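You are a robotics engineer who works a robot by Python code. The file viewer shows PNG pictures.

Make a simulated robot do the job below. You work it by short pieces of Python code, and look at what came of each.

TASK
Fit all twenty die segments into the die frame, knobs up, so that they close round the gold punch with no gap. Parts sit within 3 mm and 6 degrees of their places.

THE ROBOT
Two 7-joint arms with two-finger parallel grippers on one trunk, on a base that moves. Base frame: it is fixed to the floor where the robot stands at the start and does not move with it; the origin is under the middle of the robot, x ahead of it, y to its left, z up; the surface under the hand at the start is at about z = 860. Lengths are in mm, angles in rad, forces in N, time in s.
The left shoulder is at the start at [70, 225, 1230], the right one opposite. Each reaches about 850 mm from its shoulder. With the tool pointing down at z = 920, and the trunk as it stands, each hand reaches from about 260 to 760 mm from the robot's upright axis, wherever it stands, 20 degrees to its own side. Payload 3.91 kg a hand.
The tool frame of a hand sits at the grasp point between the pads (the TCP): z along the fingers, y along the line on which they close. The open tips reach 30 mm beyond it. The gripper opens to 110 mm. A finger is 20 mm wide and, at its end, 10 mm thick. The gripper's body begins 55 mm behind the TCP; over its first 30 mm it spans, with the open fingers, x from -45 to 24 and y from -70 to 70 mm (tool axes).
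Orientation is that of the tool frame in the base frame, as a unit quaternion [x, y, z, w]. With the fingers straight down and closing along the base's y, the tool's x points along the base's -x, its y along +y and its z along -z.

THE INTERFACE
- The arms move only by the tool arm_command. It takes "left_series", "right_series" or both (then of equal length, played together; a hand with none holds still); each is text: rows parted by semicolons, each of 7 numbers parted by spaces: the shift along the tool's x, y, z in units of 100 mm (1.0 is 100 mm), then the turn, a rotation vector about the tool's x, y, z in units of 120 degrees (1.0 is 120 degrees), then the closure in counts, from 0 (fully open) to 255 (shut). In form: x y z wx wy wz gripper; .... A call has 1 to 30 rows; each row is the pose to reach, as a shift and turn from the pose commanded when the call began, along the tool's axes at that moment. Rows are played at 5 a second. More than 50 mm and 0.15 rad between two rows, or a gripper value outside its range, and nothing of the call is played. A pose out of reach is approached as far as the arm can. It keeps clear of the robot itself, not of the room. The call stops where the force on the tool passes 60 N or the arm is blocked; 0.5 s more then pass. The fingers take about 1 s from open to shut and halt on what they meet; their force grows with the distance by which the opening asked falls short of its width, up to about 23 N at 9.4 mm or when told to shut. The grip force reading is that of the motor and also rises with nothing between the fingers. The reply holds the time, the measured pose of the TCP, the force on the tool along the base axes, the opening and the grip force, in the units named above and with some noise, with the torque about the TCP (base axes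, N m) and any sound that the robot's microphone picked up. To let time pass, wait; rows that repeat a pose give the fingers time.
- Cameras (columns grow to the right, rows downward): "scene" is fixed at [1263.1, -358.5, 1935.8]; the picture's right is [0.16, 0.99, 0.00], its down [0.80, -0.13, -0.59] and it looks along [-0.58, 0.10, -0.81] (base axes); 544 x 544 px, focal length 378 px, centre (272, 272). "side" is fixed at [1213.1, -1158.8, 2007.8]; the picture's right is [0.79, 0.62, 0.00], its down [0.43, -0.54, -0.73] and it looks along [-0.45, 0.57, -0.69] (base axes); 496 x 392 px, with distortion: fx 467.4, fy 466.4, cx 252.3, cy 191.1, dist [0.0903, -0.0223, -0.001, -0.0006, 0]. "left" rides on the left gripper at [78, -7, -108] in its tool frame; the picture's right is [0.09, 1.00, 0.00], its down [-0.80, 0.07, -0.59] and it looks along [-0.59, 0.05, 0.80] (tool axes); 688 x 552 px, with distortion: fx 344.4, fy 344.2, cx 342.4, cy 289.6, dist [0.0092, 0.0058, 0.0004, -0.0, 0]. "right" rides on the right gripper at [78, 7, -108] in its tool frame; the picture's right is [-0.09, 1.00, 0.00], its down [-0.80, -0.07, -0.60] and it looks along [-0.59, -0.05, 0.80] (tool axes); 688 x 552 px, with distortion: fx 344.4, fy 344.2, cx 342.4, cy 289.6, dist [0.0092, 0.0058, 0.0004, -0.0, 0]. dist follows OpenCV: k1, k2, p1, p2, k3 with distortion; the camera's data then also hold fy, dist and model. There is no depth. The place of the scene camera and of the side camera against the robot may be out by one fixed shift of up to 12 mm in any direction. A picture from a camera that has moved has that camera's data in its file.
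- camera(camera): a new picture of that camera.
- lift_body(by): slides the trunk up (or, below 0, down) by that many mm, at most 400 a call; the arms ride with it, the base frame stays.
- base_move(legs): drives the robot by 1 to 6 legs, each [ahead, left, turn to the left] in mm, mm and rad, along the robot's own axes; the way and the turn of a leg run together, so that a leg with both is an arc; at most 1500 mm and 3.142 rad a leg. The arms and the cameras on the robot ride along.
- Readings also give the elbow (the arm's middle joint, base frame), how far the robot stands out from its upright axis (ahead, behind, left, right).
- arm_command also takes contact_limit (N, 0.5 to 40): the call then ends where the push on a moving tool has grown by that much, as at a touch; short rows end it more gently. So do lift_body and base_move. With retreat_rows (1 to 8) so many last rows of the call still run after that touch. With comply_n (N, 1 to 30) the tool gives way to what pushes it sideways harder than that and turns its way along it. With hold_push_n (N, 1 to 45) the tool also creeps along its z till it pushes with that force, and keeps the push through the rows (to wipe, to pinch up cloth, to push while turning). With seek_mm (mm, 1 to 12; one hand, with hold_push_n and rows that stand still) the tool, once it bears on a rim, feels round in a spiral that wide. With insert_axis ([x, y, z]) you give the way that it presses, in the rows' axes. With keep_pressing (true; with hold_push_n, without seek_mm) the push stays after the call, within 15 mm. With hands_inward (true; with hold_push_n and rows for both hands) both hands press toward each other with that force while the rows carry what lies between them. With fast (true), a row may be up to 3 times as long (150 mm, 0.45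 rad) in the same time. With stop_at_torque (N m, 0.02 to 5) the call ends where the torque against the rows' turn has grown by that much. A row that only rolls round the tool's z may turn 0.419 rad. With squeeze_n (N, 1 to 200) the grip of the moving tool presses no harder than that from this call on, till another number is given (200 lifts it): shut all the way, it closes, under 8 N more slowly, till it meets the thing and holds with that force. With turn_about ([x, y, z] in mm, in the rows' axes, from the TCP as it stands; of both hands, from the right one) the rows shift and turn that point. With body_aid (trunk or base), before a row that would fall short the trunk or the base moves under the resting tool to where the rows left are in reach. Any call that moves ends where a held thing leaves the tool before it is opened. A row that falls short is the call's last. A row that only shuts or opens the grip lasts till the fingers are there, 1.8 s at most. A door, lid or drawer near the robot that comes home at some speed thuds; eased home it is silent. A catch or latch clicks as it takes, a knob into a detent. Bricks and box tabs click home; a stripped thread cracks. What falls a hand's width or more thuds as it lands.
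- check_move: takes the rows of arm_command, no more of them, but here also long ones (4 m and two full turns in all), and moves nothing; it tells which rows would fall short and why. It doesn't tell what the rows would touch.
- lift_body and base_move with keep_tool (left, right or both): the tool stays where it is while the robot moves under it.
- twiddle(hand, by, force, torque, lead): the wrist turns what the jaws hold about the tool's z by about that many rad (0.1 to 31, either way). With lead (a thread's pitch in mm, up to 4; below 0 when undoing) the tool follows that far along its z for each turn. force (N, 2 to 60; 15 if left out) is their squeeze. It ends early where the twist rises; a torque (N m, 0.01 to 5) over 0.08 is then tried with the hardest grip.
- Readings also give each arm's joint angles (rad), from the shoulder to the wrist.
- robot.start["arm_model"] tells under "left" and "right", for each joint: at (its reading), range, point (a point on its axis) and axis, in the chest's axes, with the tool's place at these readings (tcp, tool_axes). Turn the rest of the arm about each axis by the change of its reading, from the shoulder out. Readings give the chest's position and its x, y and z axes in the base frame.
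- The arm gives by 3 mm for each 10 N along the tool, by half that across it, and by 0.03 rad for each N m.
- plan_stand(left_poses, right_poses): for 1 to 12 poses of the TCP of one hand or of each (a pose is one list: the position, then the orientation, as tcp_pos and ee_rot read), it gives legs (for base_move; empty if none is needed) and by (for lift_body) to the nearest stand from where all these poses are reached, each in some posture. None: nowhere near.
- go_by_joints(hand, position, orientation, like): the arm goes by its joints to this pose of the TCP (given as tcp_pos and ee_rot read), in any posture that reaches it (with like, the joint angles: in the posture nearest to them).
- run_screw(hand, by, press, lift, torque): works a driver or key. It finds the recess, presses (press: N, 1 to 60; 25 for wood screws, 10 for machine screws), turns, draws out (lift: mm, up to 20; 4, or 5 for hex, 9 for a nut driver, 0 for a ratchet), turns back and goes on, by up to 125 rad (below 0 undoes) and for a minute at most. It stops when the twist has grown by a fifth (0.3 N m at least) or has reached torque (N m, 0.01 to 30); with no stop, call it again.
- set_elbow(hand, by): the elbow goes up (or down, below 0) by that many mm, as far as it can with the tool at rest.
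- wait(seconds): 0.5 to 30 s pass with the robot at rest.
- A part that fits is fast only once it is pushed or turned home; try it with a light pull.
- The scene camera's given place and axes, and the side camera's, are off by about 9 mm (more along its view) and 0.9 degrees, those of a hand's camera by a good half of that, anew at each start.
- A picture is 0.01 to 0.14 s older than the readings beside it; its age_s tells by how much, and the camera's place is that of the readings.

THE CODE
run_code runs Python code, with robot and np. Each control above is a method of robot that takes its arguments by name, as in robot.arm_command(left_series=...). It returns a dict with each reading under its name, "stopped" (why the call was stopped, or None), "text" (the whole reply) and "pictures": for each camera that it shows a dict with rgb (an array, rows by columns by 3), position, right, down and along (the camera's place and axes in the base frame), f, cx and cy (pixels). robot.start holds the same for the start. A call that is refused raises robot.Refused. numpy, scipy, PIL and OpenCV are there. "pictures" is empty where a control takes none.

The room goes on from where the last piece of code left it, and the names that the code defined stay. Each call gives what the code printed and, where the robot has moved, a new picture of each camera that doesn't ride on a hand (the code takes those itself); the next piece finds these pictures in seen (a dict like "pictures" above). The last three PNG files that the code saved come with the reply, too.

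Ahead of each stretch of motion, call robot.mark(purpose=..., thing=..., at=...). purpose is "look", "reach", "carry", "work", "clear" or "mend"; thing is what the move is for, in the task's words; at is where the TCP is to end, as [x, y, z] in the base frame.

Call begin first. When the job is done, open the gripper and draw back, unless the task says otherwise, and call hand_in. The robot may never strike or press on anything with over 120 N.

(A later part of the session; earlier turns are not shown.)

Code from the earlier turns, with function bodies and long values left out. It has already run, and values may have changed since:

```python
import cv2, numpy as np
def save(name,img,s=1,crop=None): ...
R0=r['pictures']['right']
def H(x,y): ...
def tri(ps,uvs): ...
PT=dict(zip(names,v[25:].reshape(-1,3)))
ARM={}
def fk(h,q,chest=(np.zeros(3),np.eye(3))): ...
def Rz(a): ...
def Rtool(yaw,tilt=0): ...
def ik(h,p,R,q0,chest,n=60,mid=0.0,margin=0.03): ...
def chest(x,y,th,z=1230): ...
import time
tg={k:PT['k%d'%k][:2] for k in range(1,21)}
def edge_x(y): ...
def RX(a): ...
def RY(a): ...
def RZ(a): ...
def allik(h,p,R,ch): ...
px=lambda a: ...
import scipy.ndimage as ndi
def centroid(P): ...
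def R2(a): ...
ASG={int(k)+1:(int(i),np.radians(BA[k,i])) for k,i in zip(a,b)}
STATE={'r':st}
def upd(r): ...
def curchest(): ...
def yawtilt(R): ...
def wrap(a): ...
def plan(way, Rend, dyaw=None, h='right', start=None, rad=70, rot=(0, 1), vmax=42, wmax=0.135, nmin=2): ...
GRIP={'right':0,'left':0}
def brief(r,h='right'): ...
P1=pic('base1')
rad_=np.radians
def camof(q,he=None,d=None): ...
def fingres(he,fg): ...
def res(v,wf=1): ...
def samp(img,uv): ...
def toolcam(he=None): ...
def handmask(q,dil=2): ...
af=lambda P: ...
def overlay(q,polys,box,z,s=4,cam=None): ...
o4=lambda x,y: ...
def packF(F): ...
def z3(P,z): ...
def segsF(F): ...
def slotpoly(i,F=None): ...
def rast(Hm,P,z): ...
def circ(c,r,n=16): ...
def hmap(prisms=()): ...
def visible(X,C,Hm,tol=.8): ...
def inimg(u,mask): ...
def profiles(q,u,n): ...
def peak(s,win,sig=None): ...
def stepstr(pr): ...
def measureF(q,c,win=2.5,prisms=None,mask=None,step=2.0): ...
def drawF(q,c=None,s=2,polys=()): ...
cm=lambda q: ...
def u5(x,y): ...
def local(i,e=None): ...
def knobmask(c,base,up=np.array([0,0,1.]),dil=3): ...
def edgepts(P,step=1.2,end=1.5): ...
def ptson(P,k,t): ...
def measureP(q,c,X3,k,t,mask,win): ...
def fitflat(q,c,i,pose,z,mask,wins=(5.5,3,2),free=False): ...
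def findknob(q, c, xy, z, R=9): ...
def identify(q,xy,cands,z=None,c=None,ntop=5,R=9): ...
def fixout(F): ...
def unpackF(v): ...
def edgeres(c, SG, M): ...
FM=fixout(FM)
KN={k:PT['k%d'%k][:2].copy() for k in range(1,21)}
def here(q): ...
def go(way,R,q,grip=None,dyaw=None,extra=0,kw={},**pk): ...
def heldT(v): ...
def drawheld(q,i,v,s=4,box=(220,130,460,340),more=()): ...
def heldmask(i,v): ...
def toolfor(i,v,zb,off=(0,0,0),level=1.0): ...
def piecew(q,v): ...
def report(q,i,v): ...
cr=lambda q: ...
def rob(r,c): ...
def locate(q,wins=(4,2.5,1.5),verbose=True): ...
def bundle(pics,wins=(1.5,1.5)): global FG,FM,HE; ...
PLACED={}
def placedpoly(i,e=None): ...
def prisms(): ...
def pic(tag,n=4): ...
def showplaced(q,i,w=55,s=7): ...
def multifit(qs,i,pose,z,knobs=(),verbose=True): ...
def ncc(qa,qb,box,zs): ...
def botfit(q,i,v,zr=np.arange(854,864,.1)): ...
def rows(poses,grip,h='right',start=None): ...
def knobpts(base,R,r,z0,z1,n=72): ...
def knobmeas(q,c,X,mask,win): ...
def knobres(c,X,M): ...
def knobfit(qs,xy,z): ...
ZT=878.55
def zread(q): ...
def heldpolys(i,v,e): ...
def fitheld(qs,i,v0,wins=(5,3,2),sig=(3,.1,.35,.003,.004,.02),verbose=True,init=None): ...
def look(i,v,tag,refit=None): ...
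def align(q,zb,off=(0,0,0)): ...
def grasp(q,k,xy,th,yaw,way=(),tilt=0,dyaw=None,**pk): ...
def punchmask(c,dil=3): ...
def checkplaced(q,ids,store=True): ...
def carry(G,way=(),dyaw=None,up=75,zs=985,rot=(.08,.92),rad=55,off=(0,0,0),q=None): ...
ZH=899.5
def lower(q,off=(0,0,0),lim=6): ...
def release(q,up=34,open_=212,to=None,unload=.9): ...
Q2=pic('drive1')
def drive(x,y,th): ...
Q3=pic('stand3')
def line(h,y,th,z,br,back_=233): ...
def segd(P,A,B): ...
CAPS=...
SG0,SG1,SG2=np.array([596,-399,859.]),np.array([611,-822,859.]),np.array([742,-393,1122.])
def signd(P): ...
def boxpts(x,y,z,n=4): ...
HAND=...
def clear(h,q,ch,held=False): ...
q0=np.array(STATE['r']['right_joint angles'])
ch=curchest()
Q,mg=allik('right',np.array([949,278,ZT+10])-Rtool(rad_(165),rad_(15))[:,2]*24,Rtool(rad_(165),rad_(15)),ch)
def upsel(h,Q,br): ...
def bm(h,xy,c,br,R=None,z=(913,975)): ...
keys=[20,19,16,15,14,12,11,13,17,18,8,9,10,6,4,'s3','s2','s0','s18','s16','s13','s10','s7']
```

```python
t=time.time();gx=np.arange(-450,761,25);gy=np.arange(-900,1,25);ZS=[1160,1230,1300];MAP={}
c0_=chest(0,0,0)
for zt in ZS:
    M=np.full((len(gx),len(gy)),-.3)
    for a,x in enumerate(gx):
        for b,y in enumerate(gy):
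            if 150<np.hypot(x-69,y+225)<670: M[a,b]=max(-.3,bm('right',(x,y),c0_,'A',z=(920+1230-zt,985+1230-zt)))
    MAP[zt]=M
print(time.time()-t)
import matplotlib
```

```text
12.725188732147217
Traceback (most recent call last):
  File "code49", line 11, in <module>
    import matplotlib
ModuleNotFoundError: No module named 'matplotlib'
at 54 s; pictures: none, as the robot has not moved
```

```python
ims=[]
for zt in ZS:
    im=cv2.applyColorMap(np.clip(MAP[zt]/.6*255,0,255).astype(np.uint8),cv2.COLORMAP_JET)[...,::-1].copy();im[MAP[zt]<0]=0;ims.append(cv2.resize(im[::-1,::-1],None,fx=13,fy=13,interpolation=cv2.INTER_NEAREST))
save('a.png',np.hstack(ims))
def marg(xy,sd):
    d=R2(-sd[2])@(np.array(xy)-sd[:2]);return float(ndi.map_coordinates(MAP[sd[3]],[[(d[0]-gx[0])/25],[(d[1]-gy[0])/25]],order=1,cval=-.3)[0])
STANDS=[(edge_x(y)-b,y,th,z) for y in range(-160,61,20) for b in (233,270,310,350,400) for th in np.arange(.3,1.45,.05) for z in ZS]
rest=[k for k in range(4,21)]
MK={k:np.array([marg(KN[k],s) for s in STANDS]) for k in rest};MS={k:np.array([marg(centroid(slotpoly(ASG[k][0])),s) for s in STANDS]) for k in rest}
for k in rest:
    m=np.minimum(MK[k],MS[k]);j=m.argmax();j2=MK[k].argmax();print(k,ASG[k][0],'both',np.round(STANDS[j],2),m[j].round(2),'| pick',np.round(STANDS[j2],2),MK[k][j2].round(2))
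B=np.array([np.minimum(MK[k],MS[k]) for k in rest])
for th in (.1,.17):
    left=np.ones(len(rest),bool)
    for n in range(4):
        sc=((B>th)&left[:,None]).sum(0)+np.where((B>th)&left[:,None],B,0).sum(0)*.2;j=sc.argmax();c=(B[:,j]>th)&left
        print(th,np.round(STANDS[j],2),[(rest[a],round(B[a,j],2)) for a in np.where(c)[0]]);left&=~c
```

```text
4 5 both [  61.02   40.      0.7  1300.  ] 0.54 | pick [ -31.03   20.      0.95 1300.  ] 0.71
5 12 both [ 131.86  -20.      0.75 1300.  ] 0.54 | pick [   2.53 -140.      1.25 1300.  ] 0.71
6 15 both [ 117.48 -160.      0.85 1230.  ] 0.35 | pick [ 121.59 -120.      1.1  1300.  ] 0.7
7 11 both [  23.07   60.      0.7  1300.  ] 0.6 | pick [ -26.93   60.      0.85 1300.  ] 0.63
8 16 both [ 135.97   20.      0.55 1230.  ] 0.43 | pick [ -33.09    0.      1.15 1300.  ] 0.72
9 1 both [ 123.64 -100.      1.2  1300.  ] 0.28 | pick [ 101.02   40.      1.1  1300.  ] 0.71
10 7 both [ 133.91    0.      0.8  1230.  ] 0.33 | pick [ 140.07   60.      1.05 1300.  ] 0.71
11 9 both [ -47.47 -140.      1.25 1300.  ] 0.45 | pick [ -49.52 -160.      1.3  1300.  ] 0.47
12 13 both [ -35.14  -20.      0.95 1230.  ] 0.32 | pick [ -47.47 -140.      1.4  1300.  ] 0.49
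13 19 both [ 117.48 -160.      1.2  1300.  ] 0.26 | pick [ -43.36 -100.      1.35 1300.  ] 0.57
14 10 both [ -28.98   40.      0.95 1230.  ] 0.34 | pick [ -39.25  -60.      1.4  1300.  ] 0.55
15 0 both [  82.53 -140.      1.3  1230.  ] 0.19 | pick [ -31.03   20.      1.4  1300.  ] 0.57
16 2 both [  46.64 -100.      1.4  1230.  ] 0.17 | pick [  63.07   60.      1.4  1300.  ] 0.54
17 8 both [  63.07   60.      0.85 1230.  ] 0.32 | pick [ -35.14  -20.      1.4  1300.  ] 0.62
18 6 both [ 125.7  -80.     1.4 1300. ] 0.28 | pick [ -26.93   60.      1.35 1300.  ] 0.69
19 18 both [   0.48 -160.      1.35 1160.  ] -0.3 | pick [ 140.07   60.      1.4  1160.  ] 0.36
20 3 both [ 140.07   60.      1.1  1160.  ] -0.13 | pick [ 140.07   60.      1.4  1160.  ] 0.36
0.1 [ 117.48 -160.      1.4  1300.  ] [(4, np.float64(0.21)), (5, np.float64(0.21)), (6, np.float64(0.14)), (7, np.float64(0.16)), (8, np.float64(0.13)), (9, np.float64(0.19)), (10, np.float64(0.11)), (12, np.float64(0.19)), (14, np.float64(0.12)), (15, np.float64(0.1)), (18, np.float64(0.21))]
0.1 [   0.48 -160.      1.25 1230.  ] [(11, np.float64(0.3)), (13, np.float64(0.13)), (17, np.float64(0.21))]
0.1 [  46.64 -100.      1.4  1230.  ] [(16, np.float64(0.17))]
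0.1 [ 117.48 -160.      0.3  1160.  ] []
0.17 [ 125.7  -80.     1.4 1300. ] [(4, np.float64(0.26)), (5, np.float64(0.25)), (7, np.float64(0.25)), (10, np.float64(0.23)), (14, np.float64(0.23)), (17, np.float64(0.21)), (18, np.float64(0.28))]
0.17 [  80.48 -160.      1.25 1300.  ] [(6, np.float64(0.21)), (8, np.float64(0.23)), (9, np.float64(0.24)), (11, np.float64(0.2)), (13, np.float64(0.24))]
0.17 [ -35.14  -20.      0.95 1230.  ] [(12, np.float64(0.32))]
0.17 [  82.53 -140.      1.3  1230.  ] [(15, np.float64(0.19))]
at 54 s; pictures: a.png
```

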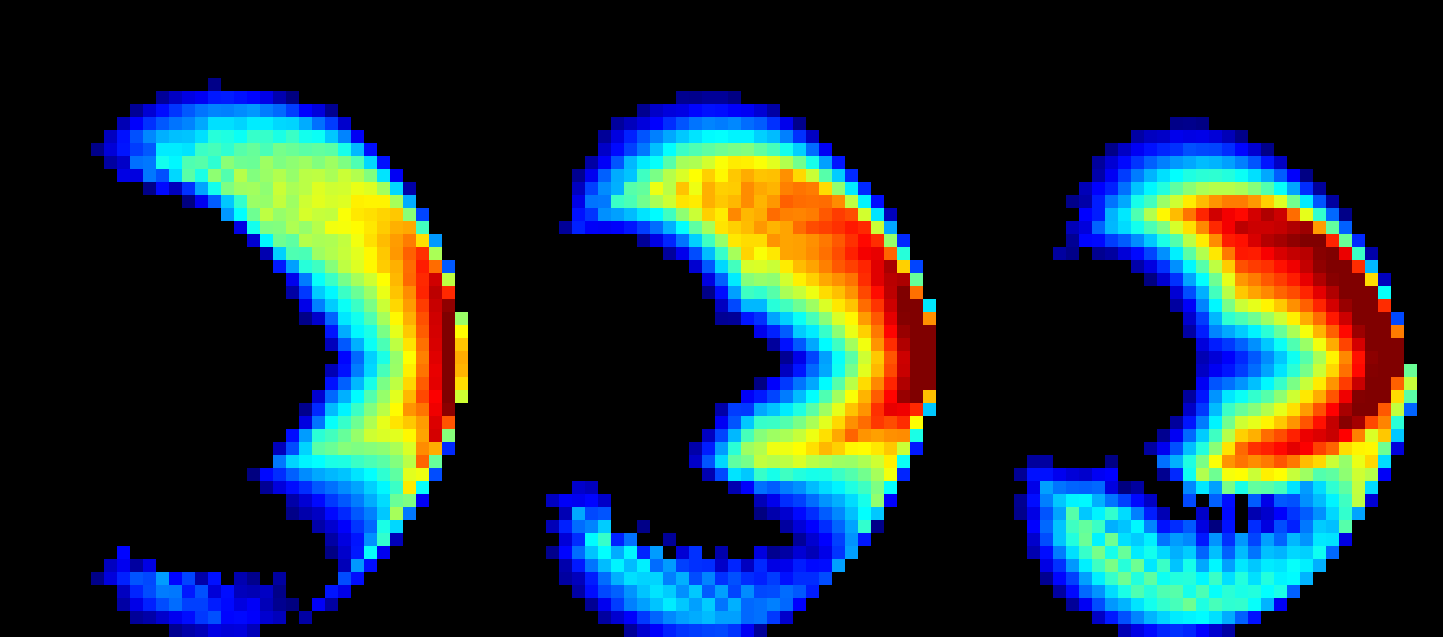

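```python
for zt in ZS: MAP[zt][gx<-200]=-.3
STANDS=[(edge_x(y)-b,y,th,z) for y in range(-160,61,20) for b in (233,260,290,320,350,400) for th in np.arange(.3,1.45,.05) for z in ZS]
MK={k:np.array([marg(KN[k],s) for s in STANDS]) for k in rest};MS={k:np.array([marg(centroid(slotpoly(ASG[k][0])),s) for s in STANDS]) for k in rest}
for k in rest:
    m=np.minimum(MK[k],MS[k]);j=m.argmax();print(k,ASG[k][0],'both',np.round(STANDS[j],2),m[j].round(2))
B=np.array([np.minimum(MK[k],MS[k]) for k in rest])
for th in (.1,.17,.22):
    left=np.ones(len(rest),bool)
    for n in range(4):
        sc=((B>th)&left[:,None]).sum(0)+np.where((B>th)&left[:,None],B,0).sum(0)*.2;j=sc.argmax();c=(B[:,j]>th)&left
        if c.any():print(th,np.round(STANDS[j],2),[(rest[a],round(float(B[a,j]),2)) for a in np.where(c)[0]])
        left&=~c
for sd in [(140,60,1.3,1230),(140,60,1.3,1160),(140,60,1.15,1230),(140,60,.55,1230),(120,20,.55,1230),(134,0,.75,1230),(0,20,.9,1230)]:
    print(sd,{k:(round(marg(KN[k],sd),2),round(marg(centroid(slotpoly(ASG[k][0])),sd),2)) for k in rest})
```

```text
4 5 both [  83.07   60.      0.65 1300.  ] 0.54
5 12 both [ 131.86  -20.      0.75 1300.  ] 0.54
6 15 both [ 117.48 -160.      0.85 1230.  ] 0.35
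7 11 both [  23.07   60.      0.7  1300.  ] 0.6
8 16 both [ 135.97   20.      0.55 1230.  ] 0.43
9 1 both [ 140.07   60.      0.55 1160.  ] 0.23
10 7 both [ 133.91    0.      0.8  1230.  ] 0.33
11 9 both [ -47.47 -140.      1.25 1300.  ] 0.45
12 13 both [ -35.14  -20.      0.95 1230.  ] 0.32
13 19 both [ -35.14  -20.      0.8  1160.  ] 0.24
14 10 both [ -28.98   40.      0.95 1230.  ] 0.34
15 0 both [ -26.93   60.      0.75 1160.  ] 0.03
16 2 both [ 117.48 -160.      0.8  1160.  ] -0.3
17 8 both [ 113.07   60.      0.8  1230.  ] 0.32
18 6 both [  83.07   60.      0.8  1230.  ] 0.24
19 18 both [ 123.64 -100.      1.15 1160.  ] -0.3
20 3 both [  60.48 -160.      1.3  1160.  ] -0.3
0.1 [ 113.07   60.      0.65 1160.  ] [(4, 0.24), (5, 0.35), (7, 0.26), (8, 0.34), (9, 0.1), (10, 0.16), (17, 0.14), (18, 0.17)]
0.1 [ -35.14  -20.      1.   1230.  ] [(11, 0.28), (12, 0.29), (14, 0.27)]
0.1 [ 117.48 -160.      0.85 1230.  ] [(6, 0.35)]
0.1 [ -35.14  -20.      0.8  1160.  ] [(13, 0.24)]
0.17 [ 113.07   60.      0.7  1160.  ] [(4, 0.18), (5, 0.3), (7, 0.22), (8, 0.18), (10, 0.23), (17, 0.2), (18, 0.21)]
0.17 [ -35.14  -20.      1.   1230.  ] [(11, 0.28), (12, 0.29), (14, 0.27)]
0.17 [ 127.75  -60.      0.65 1160.  ] [(6, 0.27), (9, 0.19)]
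0.17 [ -35.14  -20.      0.8  1160.  ] [(13, 0.24)]
0.22 [  10.75  -60.      0.9  1230.  ] [(4, 0.35), (5, 0.3), (7, 0.4), (8, 0.29), (11, 0.23)]
0.22 [ 106.91    0.      0.85 1230.  ] [(10, 0.28), (17, 0.24), (18, 0.22)]
0.22 [ -35.14  -20.      1.   1230.  ] [(12, 0.29), (14, 0.27)]
0.22 [ 117.48 -160.      0.85 1230.  ] [(6, 0.35)]
(140, 60, 1.3, 1230) {4: (-0.3, -0.3), 5: (0.04, -0.3), 6: (-0.3, -0.3), 7: (0.23, -0.3), 8: (0.41, -0.3), 9: (0.5, -0.3), 10: (-0.1, -0.3), 11: (-0.3, -0.3), 12: (-0.3, -0.3), 13: (-0.3, -0.3), 14: (-0.3, -0.3), 15: (0.16, -0.3), 16: (0.42, -0.3), 17: (0.27, -0.3), 18: (0.32, -0.3), 19: (0.16, -0.3), 20: (-0.24, -0.3)}
(140, 60, 1.3, 1160) {4: (-0.3, -0.3), 5: (0.02, -0.3), 6: (-0.3, -0.3), 7: (0.16, -0.3), 8: (0.3, -0.3), 9: (0.42, -0.3), 10: (0.33, -0.3), 11: (-0.3, -0.3), 12: (-0.3, -0.3), 13: (-0.3, -0.3), 14: (-0.3, -0.3), 15: (-0.3, -0.3), 16: (0.22, -0.3), 17: (-0.3, -0.3), 18: (0.18, -0.3), 19: (0.29, -0.3), 20: (0.22, -0.3)}
(140, 60, 1.15, 1230) {4: (0.29, -0.3), 5: (0.41, -0.3), 6: (-0.3, -0.3), 7: (0.33, -0.3), 8: (0.26, -0.3), 9: (0.48, -0.3), 10: (0.58, -0.3), 11: (-0.3, -0.3), 12: (-0.3, -0.3), 13: (-0.24, -0.3), 14: (-0.3, -0.3), 15: (0.24, -0.3), 16: (0.32, -0.3), 17: (0.37, -0.3), 18: (0.42, -0.3), 19: (-0.07, -0.3), 20: (-0.3, -0.3)}
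(140, 60, 0.55, 1230) {4: (0.44, 0.36), 5: (0.46, 0.41), 6: (-0.3, 0.44), 7: (0.41, 0.33), 8: (0.42, 0.37), 9: (0.12, 0.27), 10: (-0.16, 0.22), 11: (-0.3, 0.16), 12: (-0.3, 0.45), 13: (0.17, 0.23), 14: (-0.3, 0.24), 15: (-0.3, 0.28), 16: (-0.3, 0.29), 17: (0.02, 0.18), 18: (0.03, 0.28), 19: (-0.3, 0.11), 20: (-0.3, 0.37)}
(120, 20, 0.55, 1230) {4: (0.44, 0.27), 5: (0.37, 0.31), 6: (-0.3, 0.49), 7: (0.43, 0.22), 8: (0.41, 0.47), 9: (-0.09, 0.34), 10: (-0.29, 0.1), 11: (-0.09, 0.06), 12: (-0.3, 0.38), 13: (0.09, 0.31), 14: (-0.3, 0.14), 15: (-0.3, 0.31), 16: (-0.3, 0.41), 17: (-0.3, 0.04), 18: (-0.3, 0.16), 19: (-0.3, 0.39), 20: (-0.3, 0.37)}
(134, 0, 0.75, 1230) {4: (0.34, 0.22), 5: (0.5, 0.37), 6: (-0.1, 0.24), 7: (0.31, 0.39), 8: (0.43, 0.11), 9: (0.34, -0.3), 10: (0.31, 0.32), 11: (-0.3, 0.27), 12: (-0.3, 0.29), 13: (0.26, -0.3), 14: (-0.3, 0.33), 15: (-0.3, -0.3), 16: (-0.3, -0.25), 17: (0.13, 0.31), 18: (0.13, 0.32), 19: (-0.3, -0.3), 20: (-0.3, 0.11)}
(0, 20, 0.9, 1230) {4: (0.52, 0.21), 5: (-0.3, 0.32), 6: (-0.3, -0.21), 7: (0.44, 0.35), 8: (0.52, -0.3), 9: (-0.3, -0.3), 10: (-0.3, 0.39), 11: (0.15, 0.42), 12: (0.25, 0.3), 13: (0.41, -0.3), 14: (0.22, 0.42), 15: (0.08, -0.3), 16: (-0.3, -0.3), 17: (0.19, 0.39), 18: (0.05, 0.34), 19: (-0.3, -0.3), 20: (-0.3, -0.06)}
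at 54 s; pictures: none, as the robot has not moved
```

```python
def mA(p,R,sd):
    c=chest(*sd);Q,mg=allik('right',p,R,c);k=upsel('right',Q,'A')&(Q[:,2]>-1.5) if len(Q) else np.zeros(0,bool)
    if not k.any():return None
    j=np.where(k)[0][mg[k].argmax()];return round(float(mg[j]),2),Q[j].round(2).tolist(),clear('right',Q[j],c)
def gpose(xy,yaw,tilt=0,up=0):
    R=Rtool(rad_(yaw),rad_(tilt));t_=abs(rad_(tilt));return np.r_[xy,ZT+10+up]-R[:,2]*(30-(10-4.8-10*np.sin(t_))/np.cos(t_)),R
for sd in [(140,55,1.25),(140,55,1.4),(140,55,1.5)]:
    for k,yaw,tilt in ((20,165,0),(20,165,10),(19,180,0),(16,90,0),(15,0,0)):
        print(sd,k,yaw,tilt,mA(*gpose(KN[k],yaw,tilt),sd),mA(*gpose(KN[k],yaw,tilt,70),sd)[:1] if mA(*gpose(KN[k],yaw,tilt,70),sd) else None)
for P in [(400,-330),(350,-420),(300,-500),(200,-560),(100,-600),(0,-620),(400,-500),(250,-620)]:
    print(P,[(mA((*P,z),Rtool(1.5),(0,0,0)) or [None])[0] for z in (1060,1105)])
```

```text
(140, 55, 1.25) 20 165 0 None (0.12,)
(140, 55, 1.25) 20 165 10 (0.03, [-1.12, 2.35, -0.23, 0.96, -0.29, 0.76, 0.47], (141, 'post2', 'hand', 884)) (0.23,)
(140, 55, 1.25) 19 180 0 (0.07, [-1.08, 2.44, -0.18, 1.07, -0.23, 0.86, 0.37], (201, 'post2', 'hand', 884)) (0.21,)
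(140, 55, 1.25) 16 90 0 (0.47, [-0.66, 2.1, 0.18, 1.91, -0.93, 0.22, 1.88], (253, 'post2', 'hand', 883)) (0.42,)
(140, 55, 1.25) 15 0 0 (0.28, [0.09, 1.85, -0.47, 2.23, -1.11, 0.0, -2.88], (227, 'T', 'elbow', 883)) (0.19,)
(140, 55, 1.4) 20 165 0 (0.08, [-1.07, 2.1, -0.36, 0.83, -0.14, 0.99, 0.47], (140, 'post2', 'hand', 884)) (0.34,)
(140, 55, 1.4) 20 165 10 (0.25, [-0.9, 2.09, -0.27, 1.0, -0.54, 0.67, 0.21], (140, 'post2', 'hand', 883)) (0.49,)
(140, 55, 1.4) 19 180 0 (0.27, [-0.88, 2.18, -0.21, 1.13, -0.5, 0.77, 0.1], (201, 'post2', 'hand', 883)) (0.44,)
(140, 55, 1.4) 16 90 0 (0.52, [-0.15, 1.98, -0.35, 1.99, -0.95, 0.17, 1.83], (253, 'post2', 'hand', 883)) (0.38,)
(140, 55, 1.4) 15 0 0 (0.23, [1.05, 1.96, -1.4, 2.28, -1.21, -0.06, -2.98], (196, 'T', 'elbow', 882)) (0.13,)
(140, 55, 1.5) 20 165 0 (0.27, [-0.89, 1.97, -0.48, 0.84, -0.28, 0.97, 0.31], (140, 'post2', 'hand', 883)) (0.53,)
(140, 55, 1.5) 20 165 10 (0.53, [-0.62, 1.86, -0.28, 0.94, -0.85, 0.53, -0.1], (140, 'post2', 'hand', 883)) (0.57,)
(140, 55, 1.5) 19 180 0 (0.49, [-0.66, 2.0, -0.28, 1.13, -0.73, 0.69, -0.1], (200, 'post2', 'hand', 883)) (0.5,)
(140, 55, 1.5) 16 90 0 (0.48, [0.29, 1.98, -0.81, 2.03, -0.97, 0.15, 1.78], (253, 'post2', 'hand', 883)) (0.37,)
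(140, 55, 1.5) 15 0 0 (0.2, [1.06, 2.14, -1.49, 2.32, -1.12, -0.04, -3.04], (217, 'T', 'elbow', 882)) (0.1,)
(400, -330) [0.04, None]
(350, -420) [0.11, None]
(300, -500) [0.14, None]
(200, -560) [0.01, None]
(100, -600) [None, None]
(0, -620) [None, None]
(400, -500) [0.31, 0.25]
(250, -620) [0.28, 0.22]
at 54 s; pictures: none, as the robot has not moved
```

```python
def elbowz(Q):
    R3=RY(-Q[:,0])@RX(Q[:,1])@RZ(Q[:,2]);E=R3@np.array([20,0,-300.]);W=E+np.einsum('nij,j->ni',R3@RY(-Q[:,3]),[-20,0,-285.]);return E[:,2],W[:,2]
def upsel(h,Q,br):
    if len(Q)==0:return np.zeros(0,bool)
    e,w=elbowz(Q);return ((Q[:,1]>1.57)&(Q[:,2]>-1.9) if br=='A' else (Q[:,1]<=1.57)&(Q[:,2]<0))&(e-w>25)&(Q[:,5]>-.5)
def mkmap(br,zs):
    M=np.full((len(gx),len(gy)),-.3)
    for a,x in enumerate(gx):
        for b,y in enumerate(gy):
            if 120<np.hypot(x-69,y+225)<670: M[a,b]=max(-.3,bm('right',(x,y),c0_,br,z=zs))
    return M
for zt in ZS: MAP[zt]=mkmap('A',(920+1230-zt,985+1230-zt))
MH=mkmap('A',(1105,));MB=mkmap('B',(920,985));ims=[]
for M in (MAP[1160],MAP[1230],MH,MB):
    im=cv2.applyColorMap(np.clip(M/.6*255,0,255).astype(np.uint8),cv2.COLORMAP_JET)[...,::-1].copy();im[M<0]=0;im=cv2.resize(im[::-1,::-1],None,fx=11,fy=11,interpolation=cv2.INTER_NEAREST)
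    for x in range(-400,701,200):
        for y in range(-800,1,200): cv2.putText(im,'%d,%d'%(x/100,y/100),(int(-y/25*11),int((750-x)/25*11)+9),0,.33,(255,255,255),1)
    ims.append(im)
save('a.png',np.hstack(ims))
MK={k:np.array([marg(KN[k],s) for s in STANDS]) for k in rest};MS={k:np.array([marg(centroid(slotpoly(ASG[k][0])),s) for s in STANDS]) for k in rest}
B=np.array([np.minimum(MK[k],MS[k]) for k in rest]);z12=np.array([s[3]==1230 for s in STANDS])
for a,k in enumerate(rest): j=(B[a]-~z12).argmax();print(k,ASG[k][0],'both',np.round(STANDS[j],2),B[a,j].round(2))
for th in (.12,.2):
    left=np.ones(len(rest),bool)
    for n in range(4):
        sc=(((B>th)&left[:,None]).sum(0)+np.where((B>th)&left[:,None],B,0).sum(0)*.2)*z12;j=sc.argmax();c=(B[:,j]>th)&left
        if c.any():print(th,np.round(STANDS[j],2),[(rest[a],round(float(B[a,j]),2)) for a in np.where(c)[0]])
        left&=~c
```

```text
4 5 both [  23.07   60.      0.6  1230.  ] 0.33
5 12 both [ 111.02   40.      0.6  1230.  ] 0.38
6 15 both [ 117.48 -160.      0.75 1230.  ] 0.19
7 11 both [ -26.93   60.      0.7  1230.  ] 0.5
8 16 both [ 133.91    0.      0.5  1230.  ] 0.36
9 1 both [ 117.48 -160.      1.35 1230.  ] 0.21
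10 7 both [ 129.8   -40.      1.35 1230.  ] 0.14
11 9 both [ -35.14  -20.      0.9  1230.  ] 0.34
12 13 both [ -37.2  -40.     0.9 1230. ] 0.19
13 19 both [ 117.48 -160.      1.25 1230.  ] 0.19
14 10 both [ -26.93   60.      0.85 1230.  ] 0.25
15 0 both [  60.48 -160.      1.35 1230.  ] 0.19
16 2 both [  70.75  -60.      1.3  1230.  ] 0.18
17 8 both [ 140.07   60.      1.3  1230.  ] 0.19
18 6 both [ 106.91    0.      1.4  1230.  ] 0.21
19 18 both [  60.48 -160.      1.3  1230.  ] -0.3
20 3 both [  60.48 -160.      1.3  1230.  ] -0.3
0.12 [  21.02   40.      0.8  1230.  ] [(7, 0.22), (11, 0.14), (12, 0.12), (14, 0.17), (17, 0.14)]
0.12 [  90.48 -160.      1.3  1230.  ] [(8, 0.14), (9, 0.18), (13, 0.17), (15, 0.18)]
0.12 [ 129.8   -40.      1.35 1230.  ] [(5, 0.14), (10, 0.14), (18, 0.16)]
0.12 [  44.86  -20.      1.25 1230.  ] [(4, 0.12), (16, 0.12)]
0.2 [ 138.02   40.      0.45 1230.  ] [(4, 0.2), (5, 0.26), (7, 0.2), (8, 0.36)]
0.2 [ -26.93   60.      0.85 1230.  ] [(11, 0.23), (14, 0.25)]
0.2 [ 117.48 -160.      1.35 1230.  ] [(9, 0.21)]
0.2 [ 106.91    0.      1.4  1230.  ] [(18, 0.21)]
at 54 s; pictures: a.png
```

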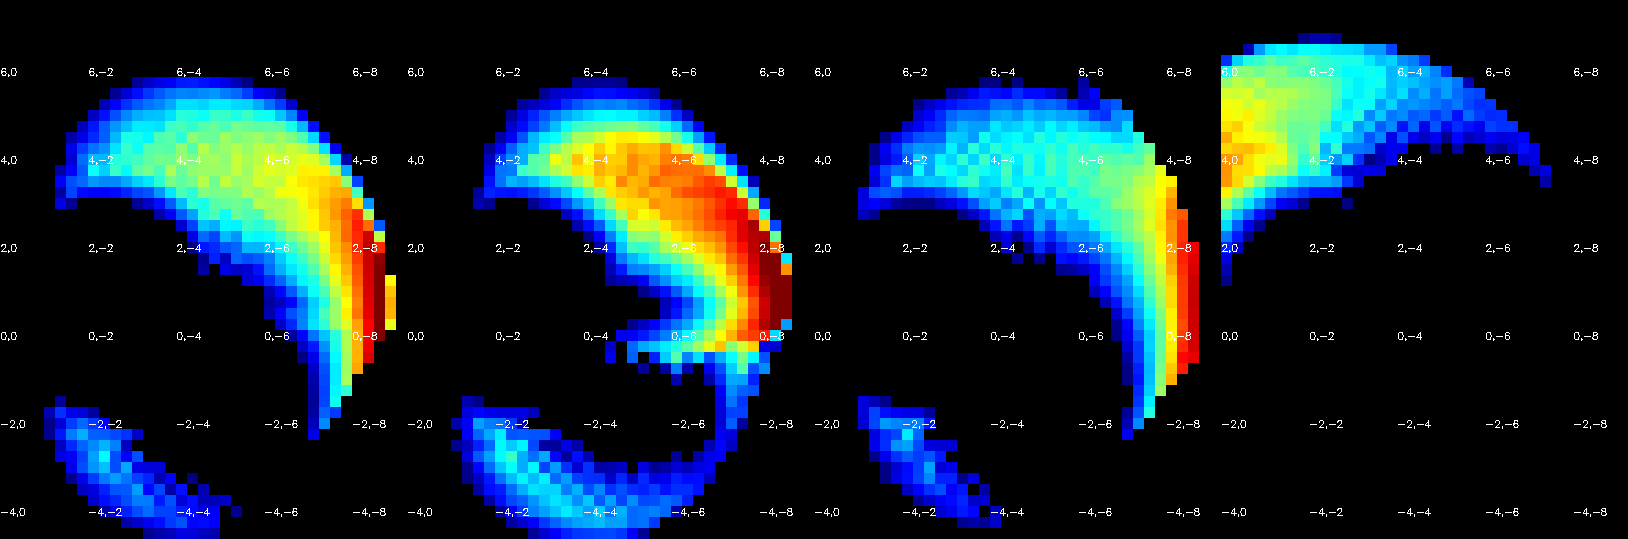

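```python
def legto(b,t):
    d=R2(-b[2])@(np.array(t[:2])-b[:2]);a=t[2]-b[2];V=np.eye(2) if abs(a)<1e-3 else np.array([[np.sin(a),np.cos(a)-1],[1-np.cos(a),np.sin(a)]])/a
    return [*map(float,np.linalg.solve(V,d)),float(a)]
def drivecheck(ts,held=False):
    rd=STATE['r'];b=np.array(rd['robot x, y, heading']);o={h:[] for h in ARM};edge=[]
    for t in ts:
        l=legto(b,t)
        for u in np.linspace(0,1,15):
            a=l[2]*u;V=np.eye(2) if abs(a)<1e-3 else np.array([[np.sin(a),np.cos(a)-1],[1-np.cos(a),np.sin(a)]])/a;xy=b[:2]+R2(b[2])@V@(np.array(l[:2])*u);edge.append(edge_x(xy[1])-xy[0])
            for h in ARM: o[h].append(clear(h,rd[h+'_joint angles'],chest(*(xy+R2(b[2]+a)@[6,-3]),b[2]+a,rd['chest position'][2]),held and h=='right'))
        b=np.array(t,float)
    res={h:min(o[h]) for h in o};print('drive clearance',res,'edge',round(min(edge)));return min(v[0] for v in res.values()),min(edge)
def drive(*ts,held=False,need=15):
    c,e=drivecheck(ts,held)
    if c<need or e<222: print('NOT DRIVEN');return None
    b=np.array(STATE['r']['robot x, y, heading']);legs=[]
    for t in ts: legs.append(legto(b,t));b=np.array(t,float)
    r=upd(robot.base_move(legs=legs));brief(r);print(r['robot x, y, heading']);return pic('drive',2)
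robot.mark(purpose='reach',thing='die segment',at=[951,285,913])
Q4=drive((140,55,.85),(140,55,1.48))
KN[20]=PT['k20'][:2]+[2,7];KN[19]=PT['k19'][:2]+[2,7]
if Q4:
    r=go([(800,320,1060),(*KN[20],975)],Rtool(rad_(150)),Q4,rad=120)
    if r:
        Hv=pic('hover20');a=identify(Hv,KN[20],[j for j in range(20) if j not in PLACED]);save('a.png',Hv['rgb'],2);save('b.png',a['im'])
```

```text
drive clearance {'left': (49, 'screen', 'hand', 1172), 'right': (104, 'screen', 'hand', 1069)} edge 233
t 56.5 stop None p [ 511.4  420.5 1096.9] yaw -160.0 tilt -0.0 F [0.0, 0.0, -0.8] gap 29.2 0.0 q [-0.16  2.33  0.22  2.1  -1.14  0.63  0.38] el [ 588.  134. 1434.]
[140.5, 51.5, 1.487]
t 60.1 stop None p [952.3 285.4 974.6] yaw 150.0 tilt -0.1 F [-0.6, -0.6, -0.1] gap 29.2 0.0 q [-0.8   1.99 -0.29  0.73 -0.84  0.99  0.13] el [ 652.  177. 1298.]
knob [952.9 284.3] [(3, 50, 0.16, 4.0), (12, 52, 0.53, 2.9), (3, 231, 0.65, 3.3), (12, 234, 0.72, 2.7), (11, 46, 0.93, 2.5)] inset 0.34 err 0.16 vis 1.00 knob local [-0.1 -0.1]
at 60 s; pictures: scene, side, a.png, b.png
```

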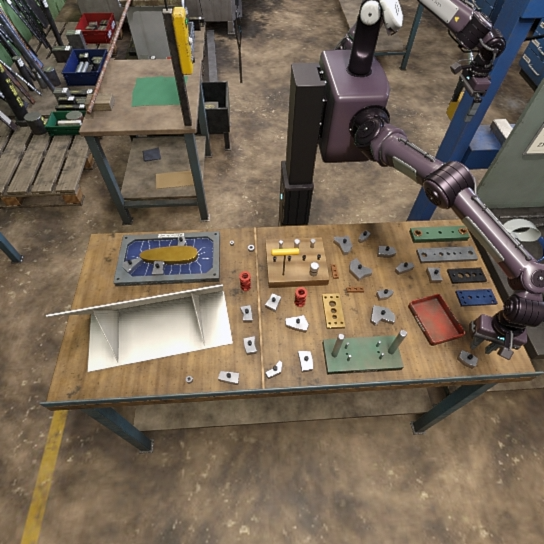

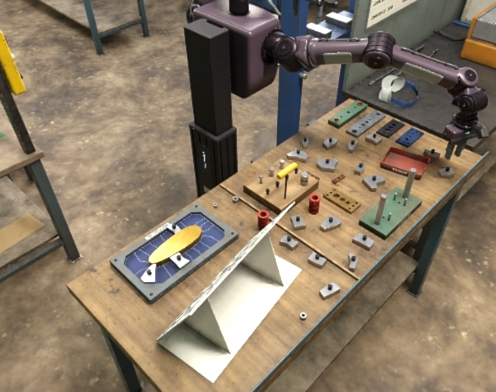

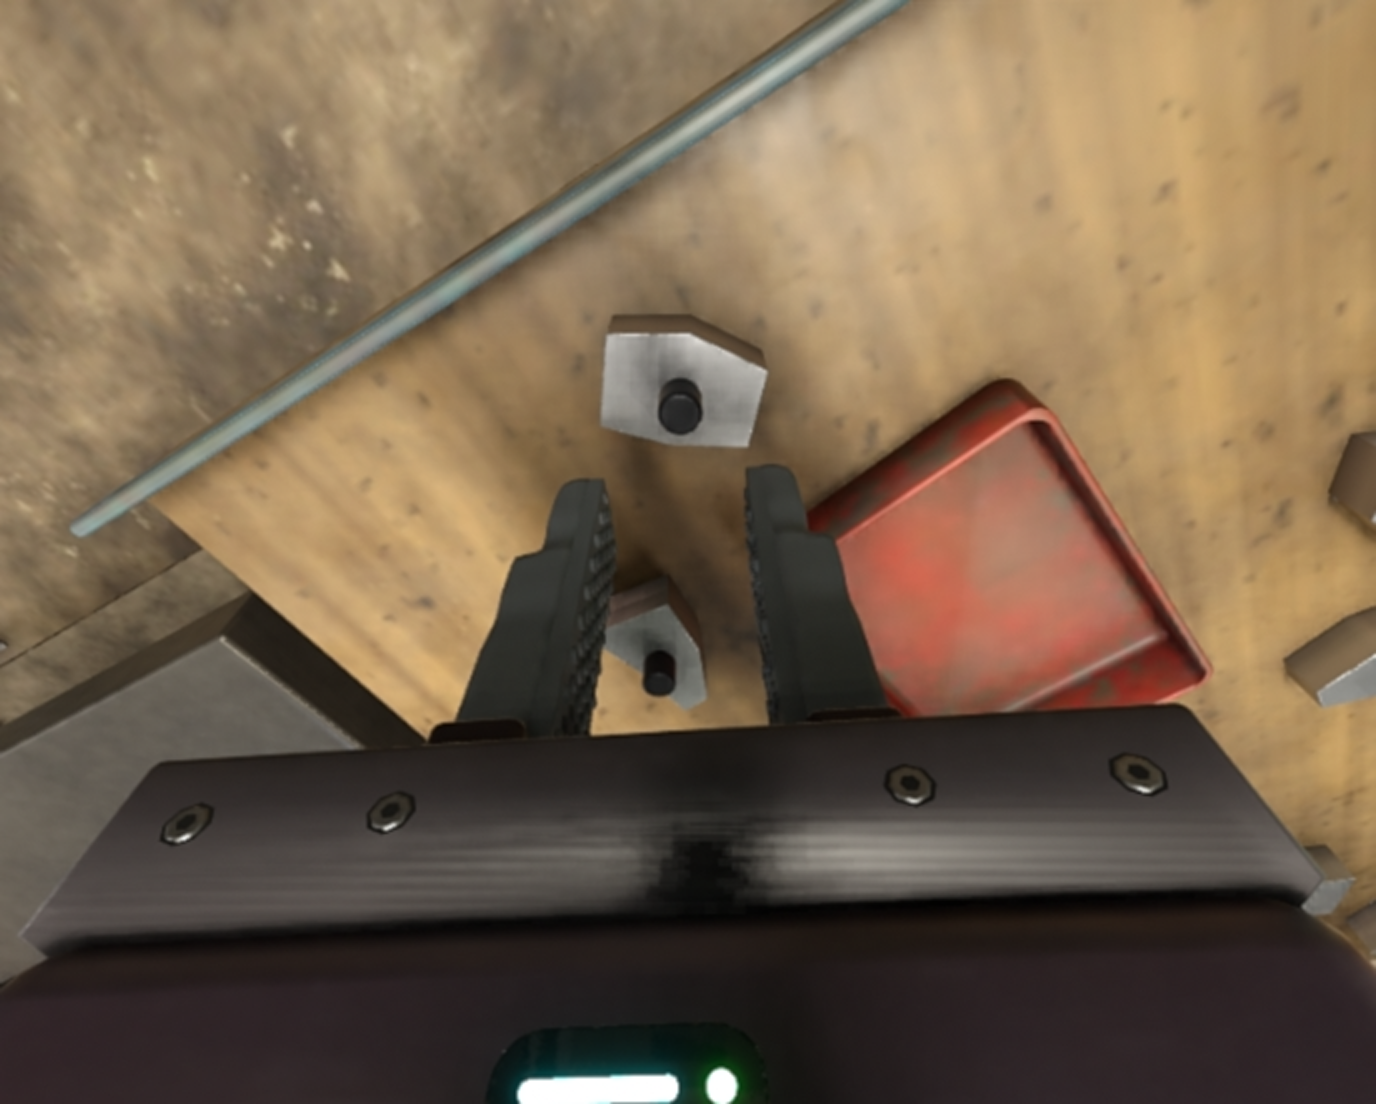

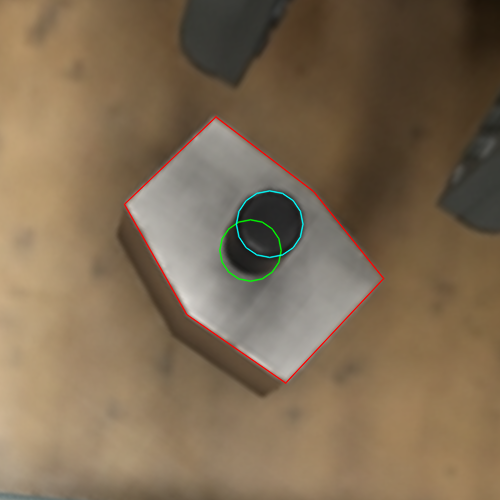

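```python
def pathclear(ps,held):
    q=np.array(STATE['r']['right_joint angles']);ch=curchest();o=[]
    for p,R in ps:
        q,e=ik('right',p-ch[1]@[3.5,0,-2.5],R,q,ch,n=25,margin=0);o.append(clear('right',q,ch,held)[:3])
    return min(o),q
def go(way,R,q,grip=None,dyaw=None,extra=0,kw={},need=10,dry=False,**pk):
    s=here(q);ps=plan(way,R,dyaw,start=s,**pk);g0=GRIP['right'];gs=np.full(len(ps),g0) if grip is None else (np.linspace(g0,grip,len(ps)+1)[1:] if np.isscalar(grip) else grip(len(ps)))
    if extra: ps=ps+[ps[-1]];gs=np.r_[gs,extra]
    cl,qe=pathclear(ps,g0==255);print('rows',len(ps),'clear',cl,'q7 end %.2f'%qe[6])
    if len(ps)>30: print('NOT RUN: too many rows');return None
    txt=rows(ps,gs,start=s);c=robot.check_move(right_series=txt)['text']
    if 'every row is in reach' not in c or cl[0]<need or dry: print('NOT RUN',c[:330]);return None
    r=upd(robot.arm_command(right_series=txt,**kw));GRIP['right']=float(gs[-1]);brief(r);return r
def rob2w(P,b=None):
    b=STATE['r']['robot x, y, heading'] if b is None else b;return np.r_[np.array(b[:2])+R2(b[2])@np.array(P[:2],float),P[2]]
def free(): return [j for j in range(20) if j not in PLACED]
def takefrom(Hv,k,yaw,tilt=0,R=9):
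    a=identify(Hv,KN[k],free(),R=R)
    if a['slot']!=ASG[k][0] or a['err']>.35 or abs(wrap(a['pose'][2]-ASG[k][1]))>.2: print('MATCH DIFFERS');save('id.png',a['im']);return None
    KN[k]=a['pose'][:2].copy();ASG[k]=(a['slot'],a['pose'][2]);return grasp(Hv,k,KN[k],ASG[k][1],yaw,tilt=tilt)
PLACE=(70,45,.35)
def farcarry(G,stand=PLACE,via=(),dyaw=None,tp=(315,-485,1105)):
    i,v=G['slot'],G['v'];pt,Rt=toolfor(i,v,ZH);p,R=here(G);b=STATE['r']['robot x, y, heading']
    robot.mark(purpose='carry',thing='die segment',at=toolfor(i,v,FM['Z'][0])[0].round(1).tolist())
    tot=wrap(yawtilt(Rt)[0]-yawtilt(R)[0]) if dyaw is None else rad_(dyaw);arm=tot-(stand[2]-b[2])
    w=rob2w(tp);up=np.r_[p[:2]+(w[:2]-p[:2])*.1,p[2]+110]
    if go([p+[0,0,30],up,w],Rz(arm*.45)@R,G,dyaw=arm*.45,rot=(.15,1),rad=90) is None:return
    q=pic('lifted',1);q=drive(stand,held=True)
    if q is None:return
    return toslot(G,q,via,np.degrees(arm*.55))
def toslot(G,q,via=(),dyaw=None):
    p,R=here(q);pt=toolfor(G['slot'],G['v'],ZH)[0];d=pt[:2]-p[:2];d/=np.linalg.norm(d)
    return carry(G,way=[np.r_[p[:2]+d*55,p[2]-3]]+list(via),dyaw=dyaw,up=0,zs=1000,rot=(0,.88),rad=70,q=q)
G=takefrom(Hv,20,150)
if G:
    save('a.png',drawheld(G,3,G['v'],5,(260,160,440,320)))
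    Hq=farcarry(G)
    if Hq: checkplaced(Hq,[4],store=False);save('b.png',drawheld(Hq,3,Hq['v'],6,(240,130,450,320)))
```

```text
knob [952.9 284.3] [(3, 50, 0.16, 4.0), (12, 52, 0.53, 2.9), (3, 231, 0.65, 3.3), (12, 234, 0.72, 2.7), (11, 46, 0.93, 2.5)] inset 0.34 err 0.16 vis 1.00 knob local [-0.1 -0.1]
rows 5 clear (143, 'post2', 'hand') q7 end 0.28
t 61.9 stop None p [953.5 285.2 913.3] yaw 150.0 tilt 0.2 F [-0.7, -0.5, -0.3] gap 12.5 22.6 q [-1.03  1.94 -0.14  0.71 -0.65  0.95  0.27] el [ 660.  179. 1268.]
prior [ 0.   -0.2  35.05] [   0.     -0.1  -100.21]
held xyz [ 0.37 -0.23 34.9 ] rx ry th [  -0.01   -0.03 -100.25] ins [0.24] n [100, 55, 23] err [0.2] knob near/far px [(-0.78, 0.01)]
rows 11 clear (144, 'post2', 'hand') q7 end 0.55
t 64.7 stop None p [ 649.4  322.1 1106.3] yaw 156.7 tilt 0.1 F [0.1, 0.2, -2.4] gap 12.5 22.7 q [ 0.36  2.33 -0.43  2.05 -1.23  0.62  0.61] el [ 585.   31. 1423.]
drive clearance {'left': (62, 'screen', 'hand', 1170), 'right': (-10, 'T', 'held', 1022)} edge 232
NOT DRIVEN
at 65 s; pictures: scene, side, a.png
```

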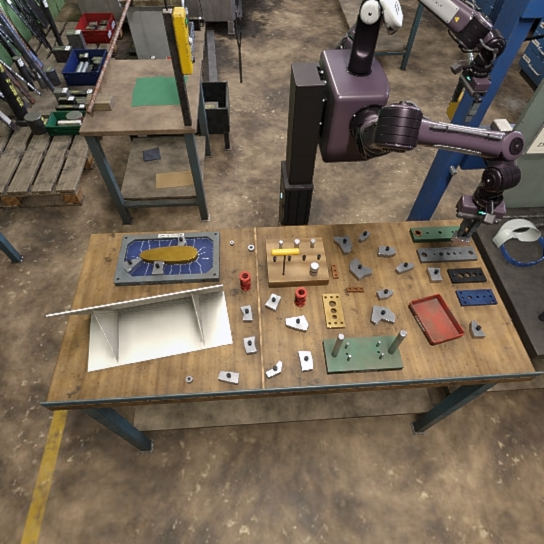

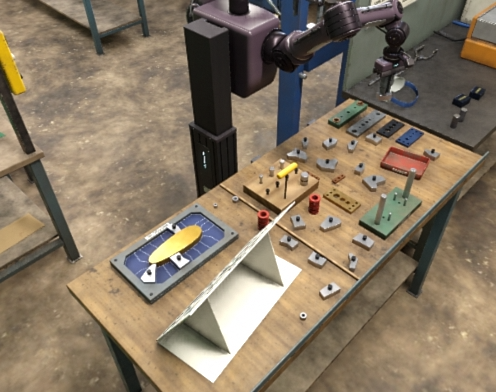

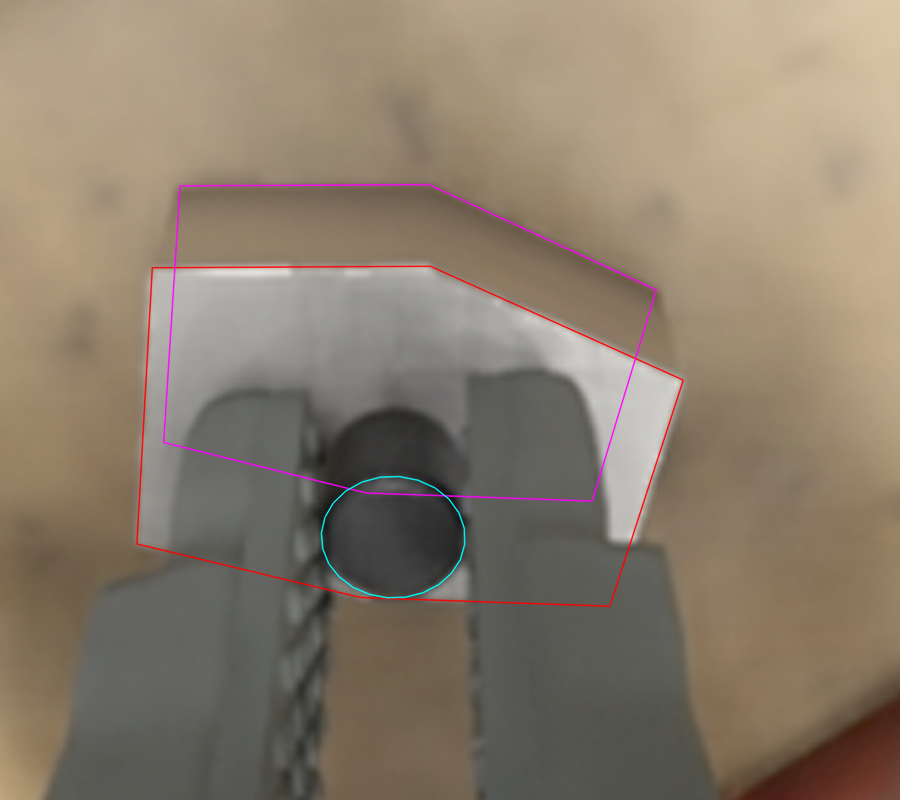

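```python
print('T end',tri([cm(P1),cm(Q2)],[H(1322,470),H(1062,268)]).round(),tri([cm(R0),cm(Q2)],[H(1228,650),H(815,467)]).round())
DISC=np.vstack([z3(circ((0,0),r,10),z) for r in (20,45) for z in (35,55)])
def clear(h,q,ch,held=False):
    x,R,P,A=fk(h,q,ch);x=x+ch[1]@[3.5,0,-2.5];pts=[x+HAND@R.T];rr=[np.zeros(len(HAND))];nm=['hand']*len(HAND)
    if held: pts.append(x+DISC@R.T);rr.append(np.zeros(len(DISC)));nm+=['held']*len(DISC)
    for n,a,b,r in (('wrist',x-R[:,2]*125,P[5],45),('j6',P[5]-A[5]*22,P[5]+A[5]*22,48),('j5',P[4],P[5],48),('fore',P[3],P[4],46),('elbow',P[3]-A[3]*15,P[3]+A[3]*15,62),('upper',P[1],P[3],55)):
        L=a+(b-a)*np.linspace(0,1,10)[:,None];pts.append(L);rr.append(np.full(10,r));nm+=[n]*10
    pts=np.vstack(pts);rr=np.concatenate(rr);o={k:segd(pts,a,b)-r-rr for k,(a,b,r) in CAPS.items()};o['sign']=signd(pts)-rr
    k=min(o,key=lambda k:o[k].min());return round(o[k].min()),k,nm[o[k].argmin()],round((pts[:,2]-rr).min())
drivecheck([PLACE],True)
```

```text
T end [ 583. -239. 1019.] [ 590. -161. 1021.]
drive clearance {'left': (62, 'screen', 'hand', 1170), 'right': (20, 'T', 'held', 1053)} edge 232
at 65 s; pictures: none, as the robot has not moved
```

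```python
q=drive(PLACE,held=True)
Hq=toslot(G,q) if q else None
if Hq: checkplaced(Hq,[4],store=False);save('b.png',drawheld(Hq,3,Hq['v'],6,(240,130,450,320)));save('a.png',drawF(Hq)[:800])
```

```text
drive clearance {'left': (62, 'screen', 'hand', 1170), 'right': (20, 'T', 'held', 1053)} edge 232
t 68.0 stop None p [ 531.  -300.1 1105.4] yaw 92.3 tilt 0.0 F [0.5, -0.7, -1.6] gap 12.5 22.8 q [ 0.36  2.33 -0.43  2.05 -1.23  0.62  0.61] el [ 246. -370. 1425.]
[65.4, 50.1, 0.357]
rows 10 clear (41, 'T', 'held') q7 end -0.24
t 71.0 stop None p [ 381.2 -555.8  952.1] yaw 100.4 tilt -0.1 F [0.0, 0.2, -2.0] gap 12.5 23.0 q [ 0.76  2.31 -1.55  1.69 -0.88  0.44 -0.28] el [ 169. -404. 1370.]
frame d [-0.19  0.13  0.33] [ 0.2 -0.8 -0.8] sd [0.06 0.05 0.07] n [157, 158, 95, 87, 95] err 0.10
held xyz [ 0.35 -0.27 34.85] rx ry th [  -0.03   -0.02 -100.12] ins [0.22 0.26] n [100, 55, 24] err [0.19, 0.37] knob near/far px [(-0.86, 0.06), (-1.77, 0.5)]
held xyz [ 0.22 -0.27 34.95] rx ry th [ -0.01  -0.07 -99.78] ins [0.23] n [98, 51, 22] err [0.32] knob near/far px [(-1.84, 0.62)]
off top [ 0.83 -1.7 ] bottom [ 0.78 -1.68] zb 897.36 rot [0.07 0.14 0.34]
at 71 s; pictures: scene, side, b.png, a.png
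```

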